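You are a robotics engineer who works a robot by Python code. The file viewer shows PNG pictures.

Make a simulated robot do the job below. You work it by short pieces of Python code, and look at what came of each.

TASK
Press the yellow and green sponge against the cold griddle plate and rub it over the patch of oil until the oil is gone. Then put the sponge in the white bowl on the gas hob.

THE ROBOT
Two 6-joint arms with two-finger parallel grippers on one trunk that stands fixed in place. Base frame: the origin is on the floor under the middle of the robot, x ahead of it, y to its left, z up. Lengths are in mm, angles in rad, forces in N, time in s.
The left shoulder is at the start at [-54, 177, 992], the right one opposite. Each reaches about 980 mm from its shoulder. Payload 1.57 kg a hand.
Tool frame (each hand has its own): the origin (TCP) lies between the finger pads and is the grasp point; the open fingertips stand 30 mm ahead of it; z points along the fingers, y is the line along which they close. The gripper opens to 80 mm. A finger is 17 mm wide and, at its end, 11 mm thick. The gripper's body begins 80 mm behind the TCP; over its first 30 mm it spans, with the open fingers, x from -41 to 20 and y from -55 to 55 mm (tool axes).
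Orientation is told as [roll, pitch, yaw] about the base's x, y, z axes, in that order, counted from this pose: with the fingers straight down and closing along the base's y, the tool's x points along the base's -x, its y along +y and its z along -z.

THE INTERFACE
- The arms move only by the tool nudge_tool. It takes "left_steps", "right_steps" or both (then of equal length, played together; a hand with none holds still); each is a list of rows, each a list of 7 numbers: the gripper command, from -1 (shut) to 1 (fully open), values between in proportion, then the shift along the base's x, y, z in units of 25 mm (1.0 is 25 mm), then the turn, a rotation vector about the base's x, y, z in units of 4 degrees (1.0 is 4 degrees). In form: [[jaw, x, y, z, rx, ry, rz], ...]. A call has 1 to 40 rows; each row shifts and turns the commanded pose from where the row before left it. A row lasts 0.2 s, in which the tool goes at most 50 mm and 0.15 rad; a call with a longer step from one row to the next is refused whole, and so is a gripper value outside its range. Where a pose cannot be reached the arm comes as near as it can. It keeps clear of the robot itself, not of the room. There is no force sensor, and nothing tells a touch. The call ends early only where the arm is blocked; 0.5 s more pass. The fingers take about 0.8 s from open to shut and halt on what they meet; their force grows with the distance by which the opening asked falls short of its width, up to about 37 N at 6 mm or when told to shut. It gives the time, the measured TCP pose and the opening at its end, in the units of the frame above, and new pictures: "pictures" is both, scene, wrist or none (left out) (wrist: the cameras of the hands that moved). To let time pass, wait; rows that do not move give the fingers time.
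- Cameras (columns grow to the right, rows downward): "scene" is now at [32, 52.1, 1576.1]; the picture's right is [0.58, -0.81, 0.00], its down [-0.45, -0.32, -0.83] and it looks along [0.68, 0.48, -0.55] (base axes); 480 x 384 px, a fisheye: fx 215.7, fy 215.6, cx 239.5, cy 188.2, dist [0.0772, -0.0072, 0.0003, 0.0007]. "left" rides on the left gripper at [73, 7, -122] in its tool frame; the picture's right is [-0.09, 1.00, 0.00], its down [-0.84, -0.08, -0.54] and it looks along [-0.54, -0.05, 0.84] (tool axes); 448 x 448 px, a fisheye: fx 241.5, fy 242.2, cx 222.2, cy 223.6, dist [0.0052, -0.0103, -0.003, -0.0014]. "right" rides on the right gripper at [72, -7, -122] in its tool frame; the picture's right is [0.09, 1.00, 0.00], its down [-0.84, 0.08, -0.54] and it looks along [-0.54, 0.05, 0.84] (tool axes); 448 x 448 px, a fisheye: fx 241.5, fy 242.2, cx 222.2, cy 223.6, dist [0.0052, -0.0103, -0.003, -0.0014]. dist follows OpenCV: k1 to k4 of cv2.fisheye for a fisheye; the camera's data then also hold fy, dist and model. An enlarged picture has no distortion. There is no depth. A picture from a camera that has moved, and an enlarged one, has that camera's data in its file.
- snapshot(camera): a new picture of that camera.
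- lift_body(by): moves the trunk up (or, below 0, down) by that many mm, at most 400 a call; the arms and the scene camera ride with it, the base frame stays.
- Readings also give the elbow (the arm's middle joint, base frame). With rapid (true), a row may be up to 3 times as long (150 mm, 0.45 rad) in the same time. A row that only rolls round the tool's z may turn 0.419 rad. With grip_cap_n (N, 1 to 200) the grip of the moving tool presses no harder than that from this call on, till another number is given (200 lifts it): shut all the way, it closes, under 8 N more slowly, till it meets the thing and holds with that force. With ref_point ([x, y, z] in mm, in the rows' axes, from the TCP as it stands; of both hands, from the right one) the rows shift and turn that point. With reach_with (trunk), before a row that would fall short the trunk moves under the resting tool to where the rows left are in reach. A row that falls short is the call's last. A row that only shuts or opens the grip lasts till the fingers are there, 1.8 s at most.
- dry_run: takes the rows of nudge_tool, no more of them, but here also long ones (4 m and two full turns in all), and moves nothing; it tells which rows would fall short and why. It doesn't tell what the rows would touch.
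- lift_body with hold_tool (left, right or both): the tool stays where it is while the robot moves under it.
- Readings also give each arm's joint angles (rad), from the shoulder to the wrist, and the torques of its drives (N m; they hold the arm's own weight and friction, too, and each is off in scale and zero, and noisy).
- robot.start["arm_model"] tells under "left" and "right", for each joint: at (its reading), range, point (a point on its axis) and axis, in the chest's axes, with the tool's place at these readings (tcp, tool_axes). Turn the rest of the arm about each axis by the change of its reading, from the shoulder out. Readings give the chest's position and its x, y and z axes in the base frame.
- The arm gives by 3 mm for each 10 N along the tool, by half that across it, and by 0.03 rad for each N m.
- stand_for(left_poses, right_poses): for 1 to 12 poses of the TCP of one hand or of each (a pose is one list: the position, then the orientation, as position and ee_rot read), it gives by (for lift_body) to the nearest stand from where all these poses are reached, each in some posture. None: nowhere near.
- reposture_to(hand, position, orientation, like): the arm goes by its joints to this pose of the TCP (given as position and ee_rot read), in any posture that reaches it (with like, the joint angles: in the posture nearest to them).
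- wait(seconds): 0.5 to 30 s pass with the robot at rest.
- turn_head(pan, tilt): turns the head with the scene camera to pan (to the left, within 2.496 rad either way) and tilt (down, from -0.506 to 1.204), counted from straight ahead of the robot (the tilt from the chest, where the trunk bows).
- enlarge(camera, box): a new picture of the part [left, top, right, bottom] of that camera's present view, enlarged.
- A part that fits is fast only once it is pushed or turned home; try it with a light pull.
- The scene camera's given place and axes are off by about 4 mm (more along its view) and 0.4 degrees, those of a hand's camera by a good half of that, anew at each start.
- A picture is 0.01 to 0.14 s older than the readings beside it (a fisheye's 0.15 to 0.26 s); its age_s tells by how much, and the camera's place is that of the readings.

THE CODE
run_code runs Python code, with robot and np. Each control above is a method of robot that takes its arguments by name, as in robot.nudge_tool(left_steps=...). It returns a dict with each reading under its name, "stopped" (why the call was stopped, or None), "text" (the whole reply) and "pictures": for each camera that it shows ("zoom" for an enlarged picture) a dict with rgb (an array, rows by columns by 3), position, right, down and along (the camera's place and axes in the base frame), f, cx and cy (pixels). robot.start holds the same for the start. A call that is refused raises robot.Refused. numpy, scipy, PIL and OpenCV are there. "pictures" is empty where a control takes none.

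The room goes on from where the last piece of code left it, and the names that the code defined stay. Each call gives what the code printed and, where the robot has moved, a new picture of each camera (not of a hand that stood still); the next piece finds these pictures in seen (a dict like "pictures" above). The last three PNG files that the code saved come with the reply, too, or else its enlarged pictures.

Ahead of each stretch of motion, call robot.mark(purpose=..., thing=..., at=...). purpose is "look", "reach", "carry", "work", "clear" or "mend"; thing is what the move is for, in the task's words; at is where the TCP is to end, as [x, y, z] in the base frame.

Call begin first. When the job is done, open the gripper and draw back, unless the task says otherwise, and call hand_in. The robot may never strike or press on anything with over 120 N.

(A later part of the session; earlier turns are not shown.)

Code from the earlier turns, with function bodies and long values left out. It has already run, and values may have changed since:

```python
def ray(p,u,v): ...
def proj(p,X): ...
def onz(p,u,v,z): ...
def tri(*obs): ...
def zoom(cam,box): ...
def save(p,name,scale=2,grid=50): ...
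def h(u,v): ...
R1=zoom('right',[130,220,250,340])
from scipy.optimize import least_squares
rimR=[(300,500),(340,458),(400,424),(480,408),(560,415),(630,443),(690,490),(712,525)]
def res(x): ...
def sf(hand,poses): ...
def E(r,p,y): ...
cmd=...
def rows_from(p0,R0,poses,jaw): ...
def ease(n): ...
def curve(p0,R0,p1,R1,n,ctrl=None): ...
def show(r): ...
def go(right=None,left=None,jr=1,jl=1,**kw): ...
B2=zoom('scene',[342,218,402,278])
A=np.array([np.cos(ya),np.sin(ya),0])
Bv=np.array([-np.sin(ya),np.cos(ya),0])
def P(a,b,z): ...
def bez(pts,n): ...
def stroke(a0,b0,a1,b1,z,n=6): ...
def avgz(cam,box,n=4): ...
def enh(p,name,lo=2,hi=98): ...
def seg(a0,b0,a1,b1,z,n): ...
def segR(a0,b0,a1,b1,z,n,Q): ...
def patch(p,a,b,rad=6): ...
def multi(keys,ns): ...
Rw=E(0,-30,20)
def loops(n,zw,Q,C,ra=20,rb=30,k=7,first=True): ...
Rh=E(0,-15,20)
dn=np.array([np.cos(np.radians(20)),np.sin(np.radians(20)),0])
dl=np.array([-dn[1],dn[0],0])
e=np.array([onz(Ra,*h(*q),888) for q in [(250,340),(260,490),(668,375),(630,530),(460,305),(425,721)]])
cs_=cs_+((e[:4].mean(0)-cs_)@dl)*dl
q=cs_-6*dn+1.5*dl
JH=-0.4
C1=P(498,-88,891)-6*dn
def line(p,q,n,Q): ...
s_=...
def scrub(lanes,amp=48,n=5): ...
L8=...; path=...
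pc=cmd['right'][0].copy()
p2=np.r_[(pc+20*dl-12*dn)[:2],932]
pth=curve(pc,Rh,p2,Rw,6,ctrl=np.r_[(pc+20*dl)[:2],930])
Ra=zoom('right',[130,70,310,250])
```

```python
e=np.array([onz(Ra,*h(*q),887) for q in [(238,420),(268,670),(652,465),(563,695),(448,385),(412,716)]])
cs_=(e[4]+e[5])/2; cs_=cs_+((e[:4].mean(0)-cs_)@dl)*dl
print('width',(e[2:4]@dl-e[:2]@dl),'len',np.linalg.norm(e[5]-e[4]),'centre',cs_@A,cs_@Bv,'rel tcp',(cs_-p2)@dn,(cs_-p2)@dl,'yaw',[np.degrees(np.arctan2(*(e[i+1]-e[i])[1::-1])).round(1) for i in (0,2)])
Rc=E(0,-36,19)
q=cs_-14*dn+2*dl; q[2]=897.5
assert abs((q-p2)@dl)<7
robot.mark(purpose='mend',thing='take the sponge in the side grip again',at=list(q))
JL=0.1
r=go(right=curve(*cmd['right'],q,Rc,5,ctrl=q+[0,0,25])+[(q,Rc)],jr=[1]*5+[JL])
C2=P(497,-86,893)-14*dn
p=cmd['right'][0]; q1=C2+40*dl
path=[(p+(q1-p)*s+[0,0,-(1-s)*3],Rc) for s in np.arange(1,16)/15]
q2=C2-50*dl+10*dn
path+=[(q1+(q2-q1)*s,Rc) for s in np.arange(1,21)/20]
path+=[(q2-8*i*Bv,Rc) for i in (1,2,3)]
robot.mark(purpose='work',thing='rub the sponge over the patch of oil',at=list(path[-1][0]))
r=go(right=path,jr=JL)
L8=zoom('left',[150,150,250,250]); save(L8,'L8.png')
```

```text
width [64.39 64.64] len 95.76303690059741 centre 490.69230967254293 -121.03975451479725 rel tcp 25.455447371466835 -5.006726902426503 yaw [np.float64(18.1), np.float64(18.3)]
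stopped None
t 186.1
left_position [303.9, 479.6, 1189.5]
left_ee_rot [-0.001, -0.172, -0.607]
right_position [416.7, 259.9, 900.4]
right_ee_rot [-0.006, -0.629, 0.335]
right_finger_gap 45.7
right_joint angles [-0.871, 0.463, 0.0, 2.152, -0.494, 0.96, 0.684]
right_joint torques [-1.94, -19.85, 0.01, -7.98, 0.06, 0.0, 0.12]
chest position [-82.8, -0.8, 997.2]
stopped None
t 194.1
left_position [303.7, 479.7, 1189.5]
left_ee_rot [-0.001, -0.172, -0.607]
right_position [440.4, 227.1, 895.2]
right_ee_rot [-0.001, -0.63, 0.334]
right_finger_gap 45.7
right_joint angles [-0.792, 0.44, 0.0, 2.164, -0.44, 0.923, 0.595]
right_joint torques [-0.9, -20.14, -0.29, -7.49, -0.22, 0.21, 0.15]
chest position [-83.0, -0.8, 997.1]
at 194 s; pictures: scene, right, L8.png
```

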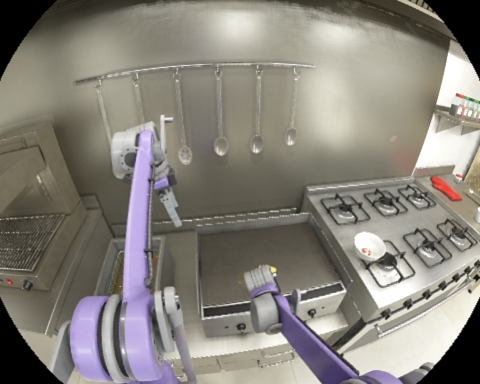

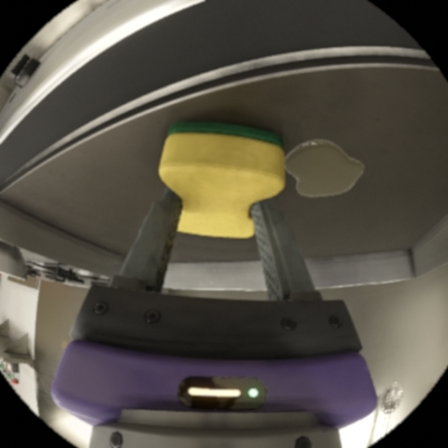

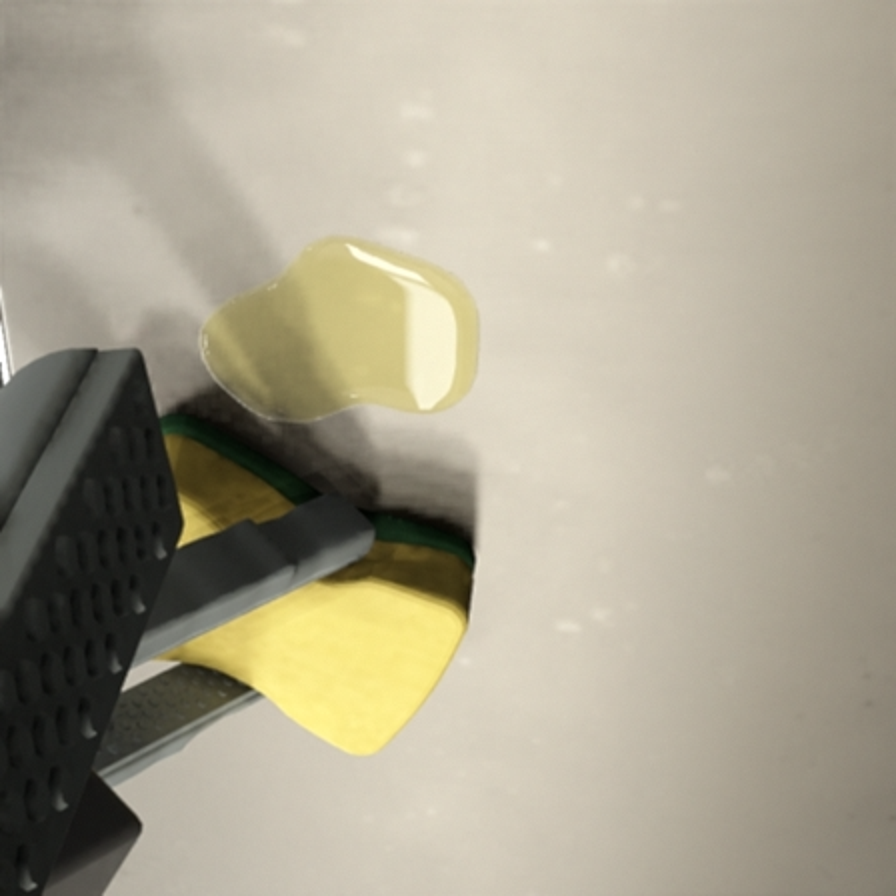

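```python
B3=avgz('scene',[342,218,402,278]); save(B3,'B3.png')
for a_,b_ in (((428,497),(443,462)),((393,463),(474,485)),((368,455),(497,484))):
    print('scrap',tri((B2,*h(*a_)),(R1,*h(*b_))))
rimB2=[(170,325),(180,285),(215,255),(280,243),(360,255),(450,287),(530,335),(590,395),(622,455),(628,495),(610,535),(570,558),(510,566),(440,556),(360,530),(290,490)]
def res2(x):
    r_=[]
    for Pp,pts in ((B2,rimB2),(R1,rimR)):
        for q_ in pts:
            X=onz(Pp,*h(*q_),x[2]); r_.append(np.hypot(*(X[:2]-x[:2]))-x[3])
    return r_
s=least_squares(res2,[760,-80,955,72]);print(s.x,np.array(s.fun))
for z in (930,945,960,975):
    s=least_squares(lambda x:res2([x[0],x[1],z,x[2]])[:16],[760,-80,72]);print(z,s.x,s.cost)
print('bracket',tri((B2,*h(405,622)),(R1,*h(452,318))),'arm tip',tri((B2,*h(622,592)),(R1,*h(275,440))))
```

```text
scrap (array([ 794. , -108.8,  886.4]), [2.4, 2.4])
scrap (array([810.9, -97.8, 880.9]), [1.8, 1.8])
scrap (array([805.6, -89. , 884.3]), [1.9, 1.9])
[776.87 -80.26 942.4   72.1 ] [-2.27 -1.05  0.32  0.87  0.08  0.66  1.08 -0.01 -0.76 -0.48 -0.61 -1.16
 -1.6  -2.35 -2.03 -2.72  0.03  0.24  2.37  3.88  3.81  1.81  0.32 -0.44]
930 [793.03 -83.26  72.66] 1.6588274309347697
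945 [775.35 -80.12  70.97] 1.5826981206430795
960 [757.67 -76.98  69.28] 1.508357002732256
975 [739.99 -73.84  67.6 ] 1.4358040772022531
bracket (array([683.5, -99.5, 929. ]), [4.2, 4.2]) arm tip (array([ 807.4, -174.5,  868.7]), [2.2, 2.2])
at 194 s; pictures: B3.png
```

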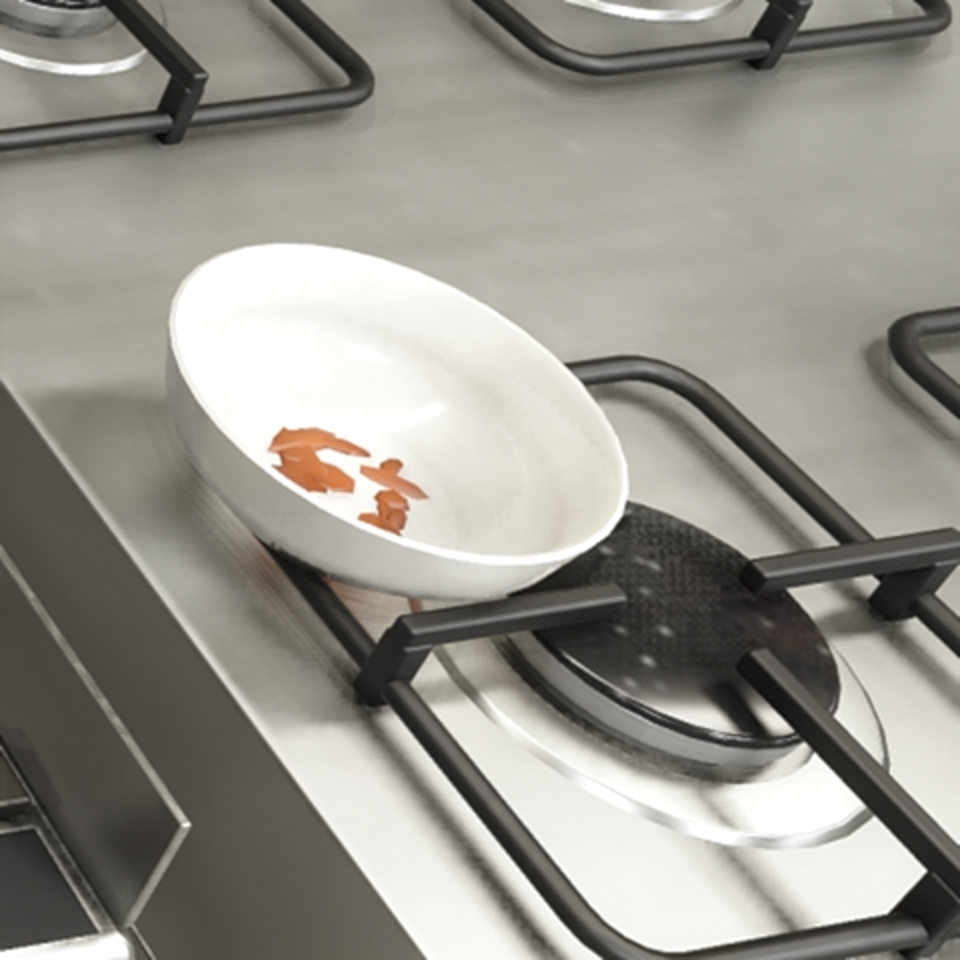

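```python
Rk=E(0,-40,8)
pre2=np.array([695,-62,1040.])
pc=cmd['right'][0].copy()
pth=[(q_,Q_) for q_,(_,Q_) in zip(bez([pc,pc+[0,0,90],[600,50,1050],pre2],15),curve(pc,Rc,pre2,Rk,15))]
d=robot.dry_run(right_steps=rows_from(*cmd['right'],pth+[([755,-80,1010],Rk),([762,-80,950],Rk)],JL));print(d['text'])
robot.mark(purpose='carry',thing='sponge to the white bowl on the gas hob',at=list(pre2))
r=go(right=pth,jr=JL)
```

```text
every row is in reach
stopped None
t 197.5
left_position [304.0, 479.5, 1189.5]
left_ee_rot [-0.001, -0.172, -0.607]
right_position [695.2, -62.8, 1041.7]
right_ee_rot [-0.001, -0.697, 0.134]
right_finger_gap 45.5
right_joint angles [-0.164, 0.497, 0.0, 1.569, -0.052, 0.735, 0.045]
right_joint torques [-1.65, -23.98, -0.08, -10.2, 0.09, -0.43, 0.15]
chest position [-82.8, -0.9, 997.2]
at 198 s; pictures: scene, right
```

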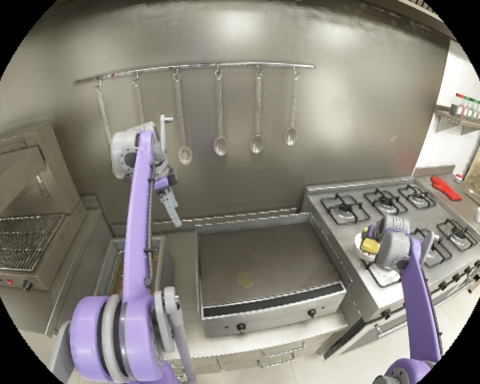

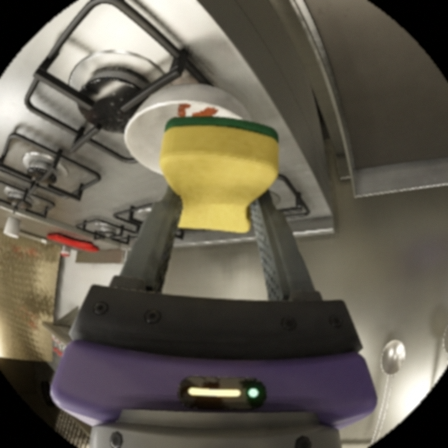

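```python
Rb2=zoom('right',[110,35,270,195]); save(Rb2,'Rb2.png')
Sx=avgz('scene',[215,250,275,310]); save(Sx,'Sx.png')
```

```text
at 198 s; pictures: Rb2.png, Sx.png
```

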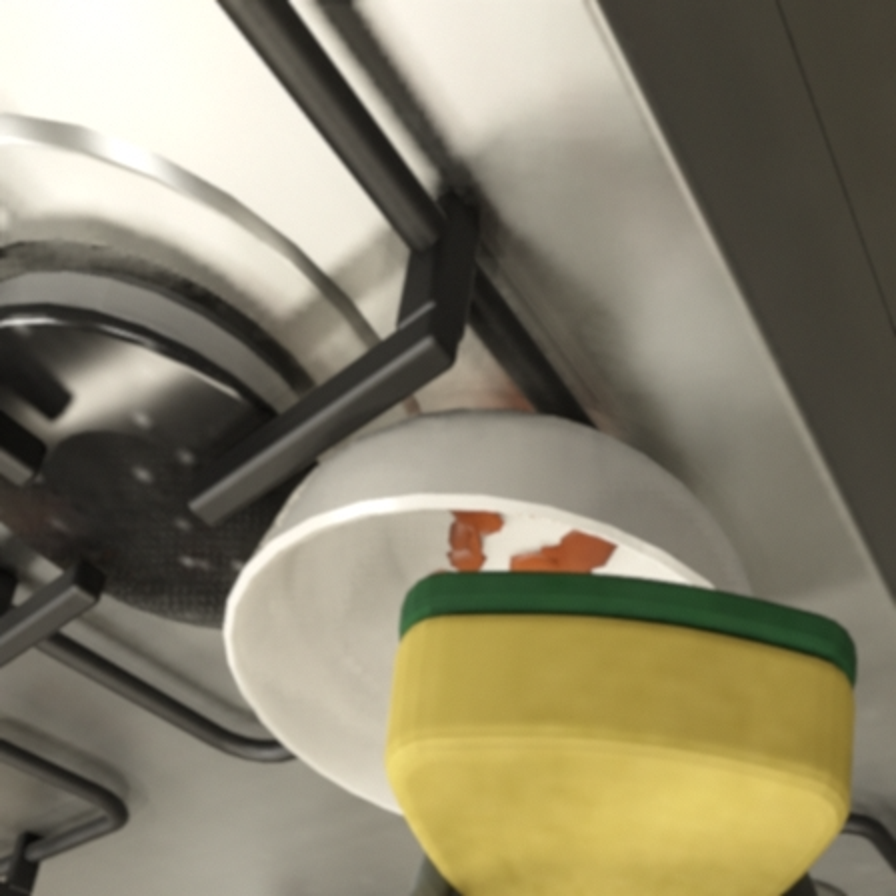

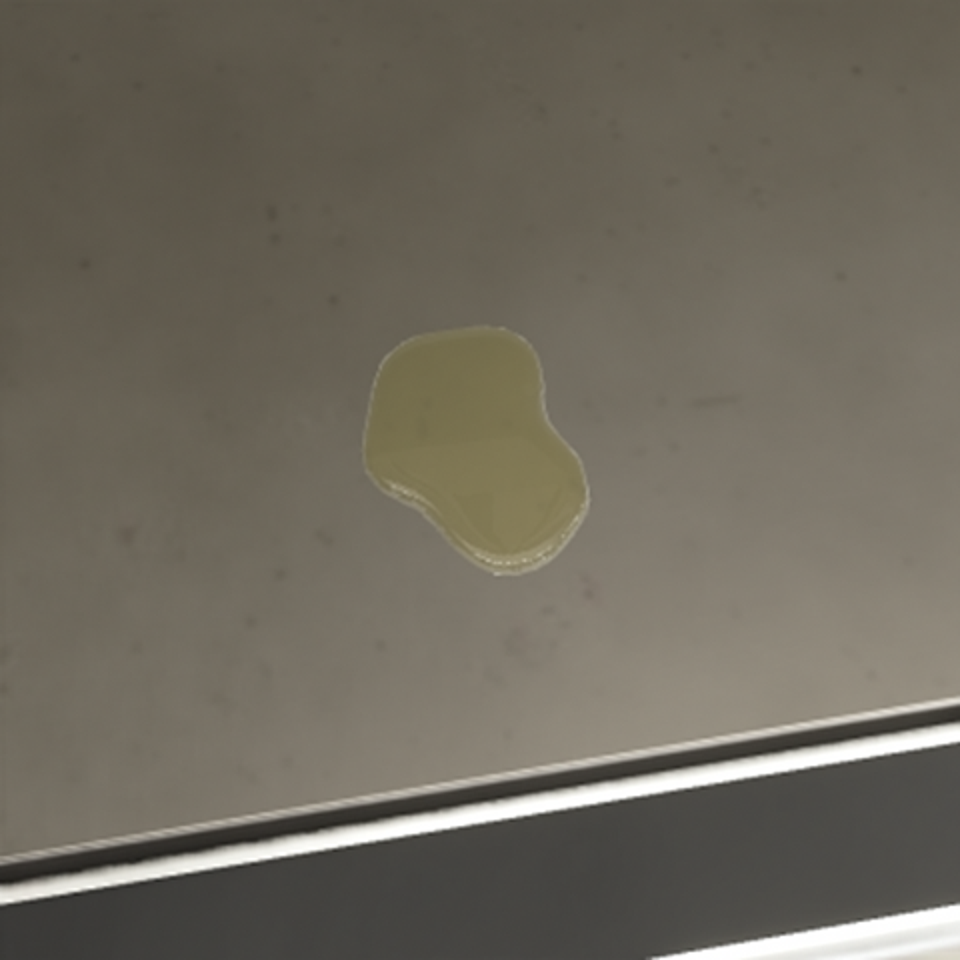

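```python
rimC=[(395,812),(330,780),(275,738),(238,685),(224,635),(234,585),(270,542),(330,510),(400,495),(480,495),(560,510),(640,542),(710,583)]
def res3(x,sets,free=True):
    n=np.array([x[4],x[5],1.0]) if free else np.array([0,0,1.]); n/=np.linalg.norm(n); r_=[]
    for Pp,pts,w in sets:
        for q_ in pts:
            o,d=ray(Pp,*h(*q_)); X=o+d*((x[:3]-o)@n)/(d@n); r_.append(w*(np.linalg.norm(X-x[:3])-x[3]))
    return r_
for nm,sets in (('all',[(B2,rimB2,.5),(R1,rimR,.7),(Rb2,rimC,1)]),('B2+C',[(B2,rimB2,.5),(Rb2,rimC,1)])):
    for free in (False,True):
        s=least_squares(res3,[770,-80,950,72,0,0],args=(sets,free));print(nm,free,s.x,round(s.cost,1))
print('bracket top',tri((B2,*h(405,622)),(Rb2,*h(450,355)),(R1,*h(452,325))),'arm tip',tri((B2,*h(622,592)),(Rb2,*h(200,518)),(R1,*h(275,440))))
# scale from the grate arm's length in both views
for z in (900,910,920,930):
    print(z,np.linalg.norm(onz(B2,*h(405,622),z)-onz(B2,*h(622,592),z)),np.linalg.norm(onz(Rb2,*h(445,350),z)-onz(Rb2,*h(200,516),z)),onz(B2,*h(405,622),z),onz(Rb2,*h(445,350),z))
for z in (890,900,910,920,930):
    print('scraps',z,np.linalg.norm(onz(B2,*h(272,445),z)-onz(B2,*h(392,505),z)),np.linalg.norm(onz(Rb2,*h(615,548),z)-onz(Rb2,*h(465,540),z)),onz(B2,*h(392,505),z),onz(Rb2,*h(465,540),z))
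```

```text
all False [775.01 -81.45 945.49  72.     0.     0.  ] 39.3
all True [777.68 -82.04 943.14  72.09  -0.01   0.01] 38.7
B2+C False [775.05 -82.34 945.91  71.09   0.     0.  ] 10.0
B2+C True [768.78 -80.91 951.49  70.97   0.02  -0.03] 7.3
bracket top (array([ 714.3, -105. ,  900. ]), [3.1, 1.0, 3.9]) arm tip (array([ 744.9, -157.7,  926.1]), [1.8, 1.9, 3.5])
900 83.15771659174264 88.78490972649936 [ 718.66 -105.47  900.  ] [ 714.37 -106.83  900.  ]
910 81.92775480218882 84.07733232848764 [ 708.5  -103.14  910.  ] [ 706.42 -105.73  910.  ]
920 80.69779301263479 79.36975493047606 [ 698.34 -100.81  920.  ] [ 698.47 -104.62  920.  ]
930 79.46783122308088 74.6621775324644 [688.18 -98.48 930.  ] [ 690.51 -103.52  930.  ]
scraps 890 40.23697806357567 42.43588800960511 [781.74 -98.42 890.  ] [ 776.68 -101.8   890.  ]
scraps 900 39.65051868354977 40.299136347490055 [770.8  -96.23 900.  ] [ 765.99 -101.01  900.  ]
scraps 910 39.06405930352389 38.16238468537503 [759.87 -94.04 910.  ] [ 755.3  -100.21  910.  ]
scraps 920 38.47759992349802 36.02563302325993 [748.94 -91.85 920.  ] [744.61 -99.42 920.  ]
scraps 930 37.89114054347216 33.88888136114488 [738.   -89.65 930.  ] [733.92 -98.62 930.  ]
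at 198 s; pictures: none, as the robot has not moved
```

```python
Pl=np.array([758,-84,954.])
pth=[(q_,Rk) for q_ in bez([pre2,[745,-80,1030],[758,-84,1015],Pl],9)]
d=robot.dry_run(right_steps=rows_from(*cmd['right'],pth,JL));print(d['text'])
if 'every row' in d['text']:
    robot.mark(purpose='carry',thing='sponge into the white bowl on the gas hob',at=list(Pl))
    r=go(right=pth,jr=JL)
    B4=zoom('scene',[342,218,402,278]); save(B4,'B4.png')
```

```text
every row is in reach
stopped None
t 199.7
left_position [304.1, 479.6, 1189.5]
left_ee_rot [-0.001, -0.172, -0.607]
right_position [757.5, -84.8, 954.0]
right_ee_rot [0.0, -0.698, 0.133]
right_finger_gap 45.5
right_joint angles [-0.115, 0.752, 0.0, 1.649, 0.002, 0.731, -0.028]
right_joint torques [-0.59, -27.14, -0.04, -9.93, 0.1, -0.29, 0.2]
chest position [-82.7, -0.8, 997.2]
at 200 s; pictures: scene, right, B4.png
```

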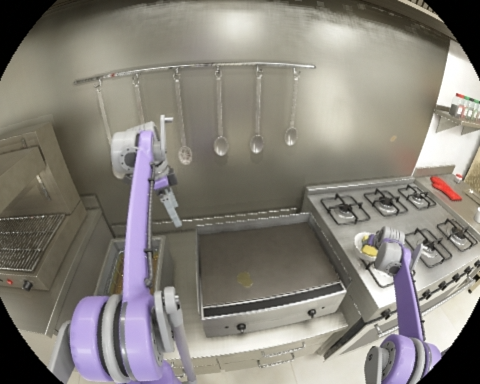

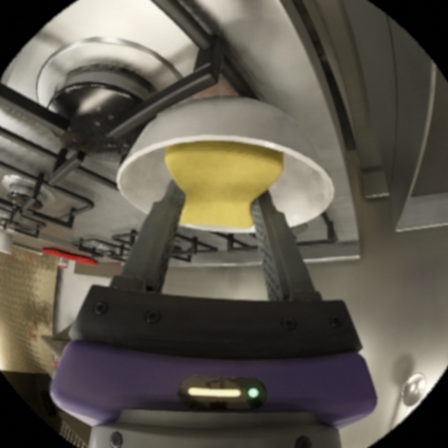

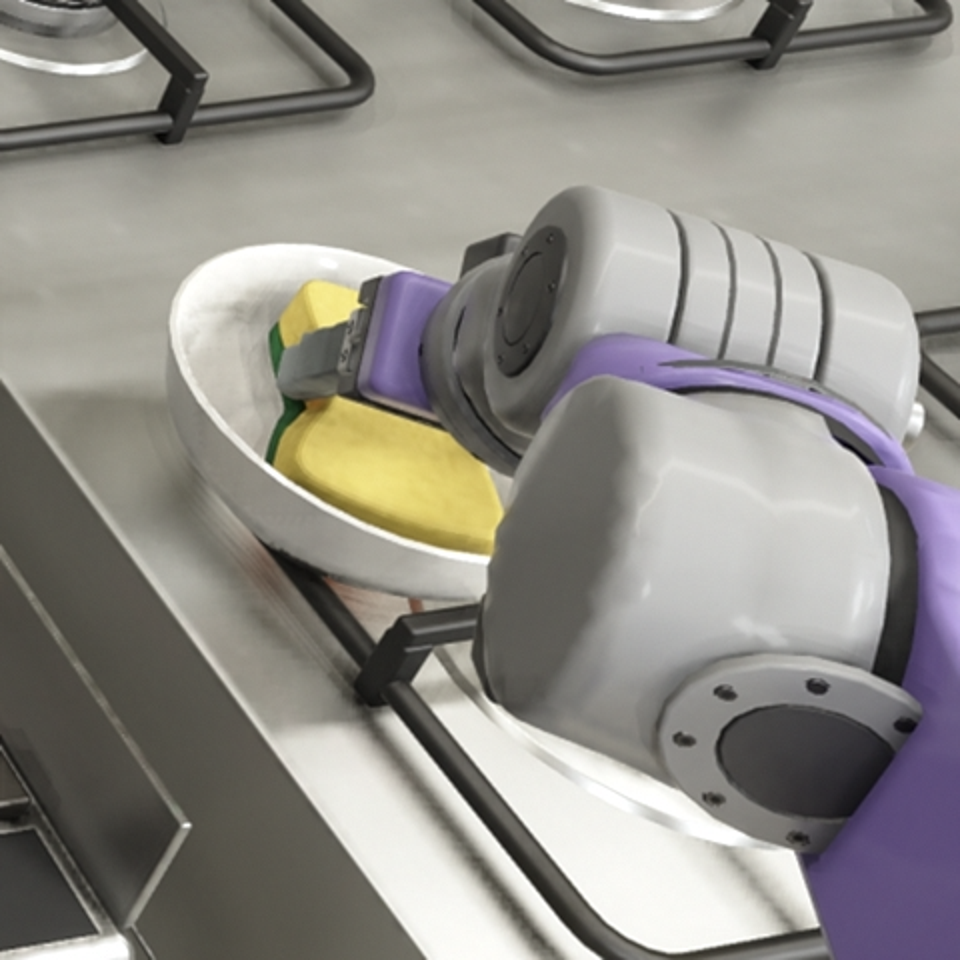

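```python
end=np.array([600,-130,1110.])
Re=E(0,-25,5)
pts=bez([Pl,Pl+[-15,-2,70],[690,-100,1090],end],10)
pth=[(Pl,Rk),(Pl,Rk)]+[(q_,Q_) for q_,(_,Q_) in zip(pts,curve(Pl,Rk,end,Re,10))]
d=robot.dry_run(right_steps=rows_from(*cmd['right'],pth,0.85));print(d['text'])
if 'every row' in d['text']:
    robot.mark(purpose='clear',thing='sponge in the white bowl',at=list(end))
    r=go(right=pth,jr=[0.85]*6+[1]*6)
    B4=zoom('scene',[342,218,402,278]); save(B4,'B4.png')
```

```text
every row is in reach
stopped None
t 202.8
left_position [304.0, 479.6, 1189.4]
left_ee_rot [-0.001, -0.172, -0.607]
right_position [598.4, -129.6, 1112.1]
right_ee_rot [-0.001, -0.439, 0.085]
right_finger_gap 80.1
right_joint angles [-0.077, 0.298, 0.0, 1.358, -0.007, 0.991, -0.009]
right_joint torques [-0.58, -20.46, -0.38, -10.47, 0.13, -0.08, 0.17]
chest position [-82.8, -0.8, 997.1]
at 203 s; pictures: scene, right, B4.png
```

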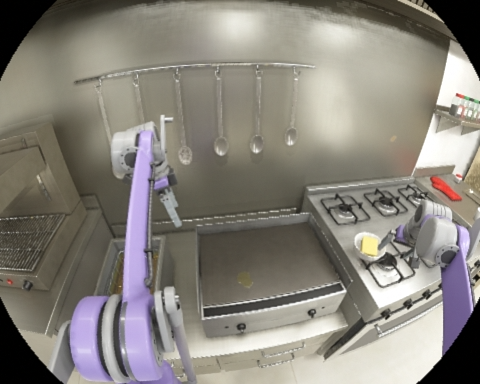

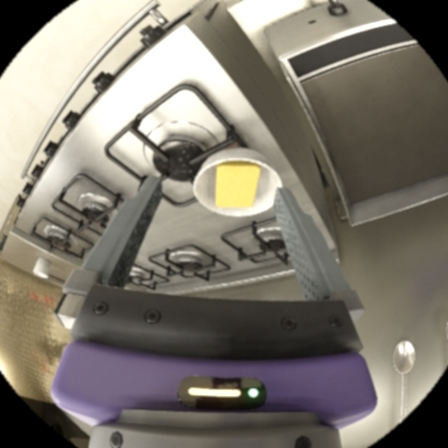

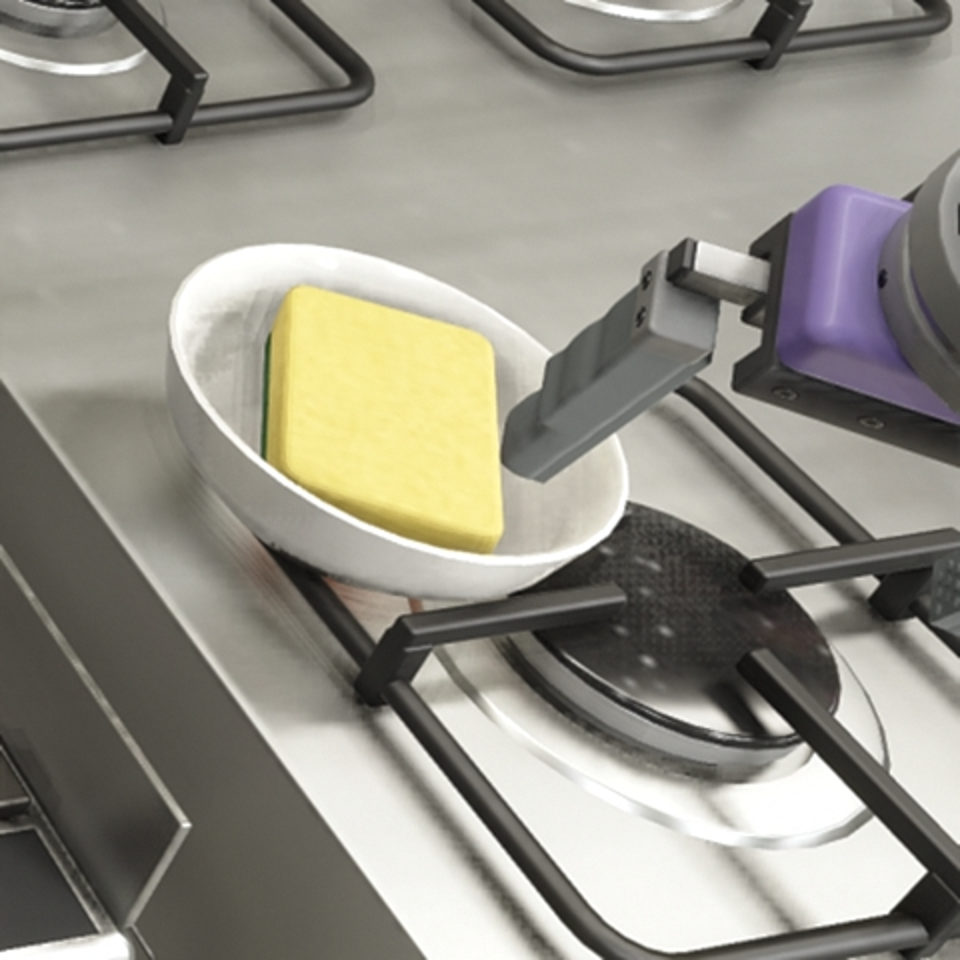

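Request:
hand_in()

```text
Handed in.
```

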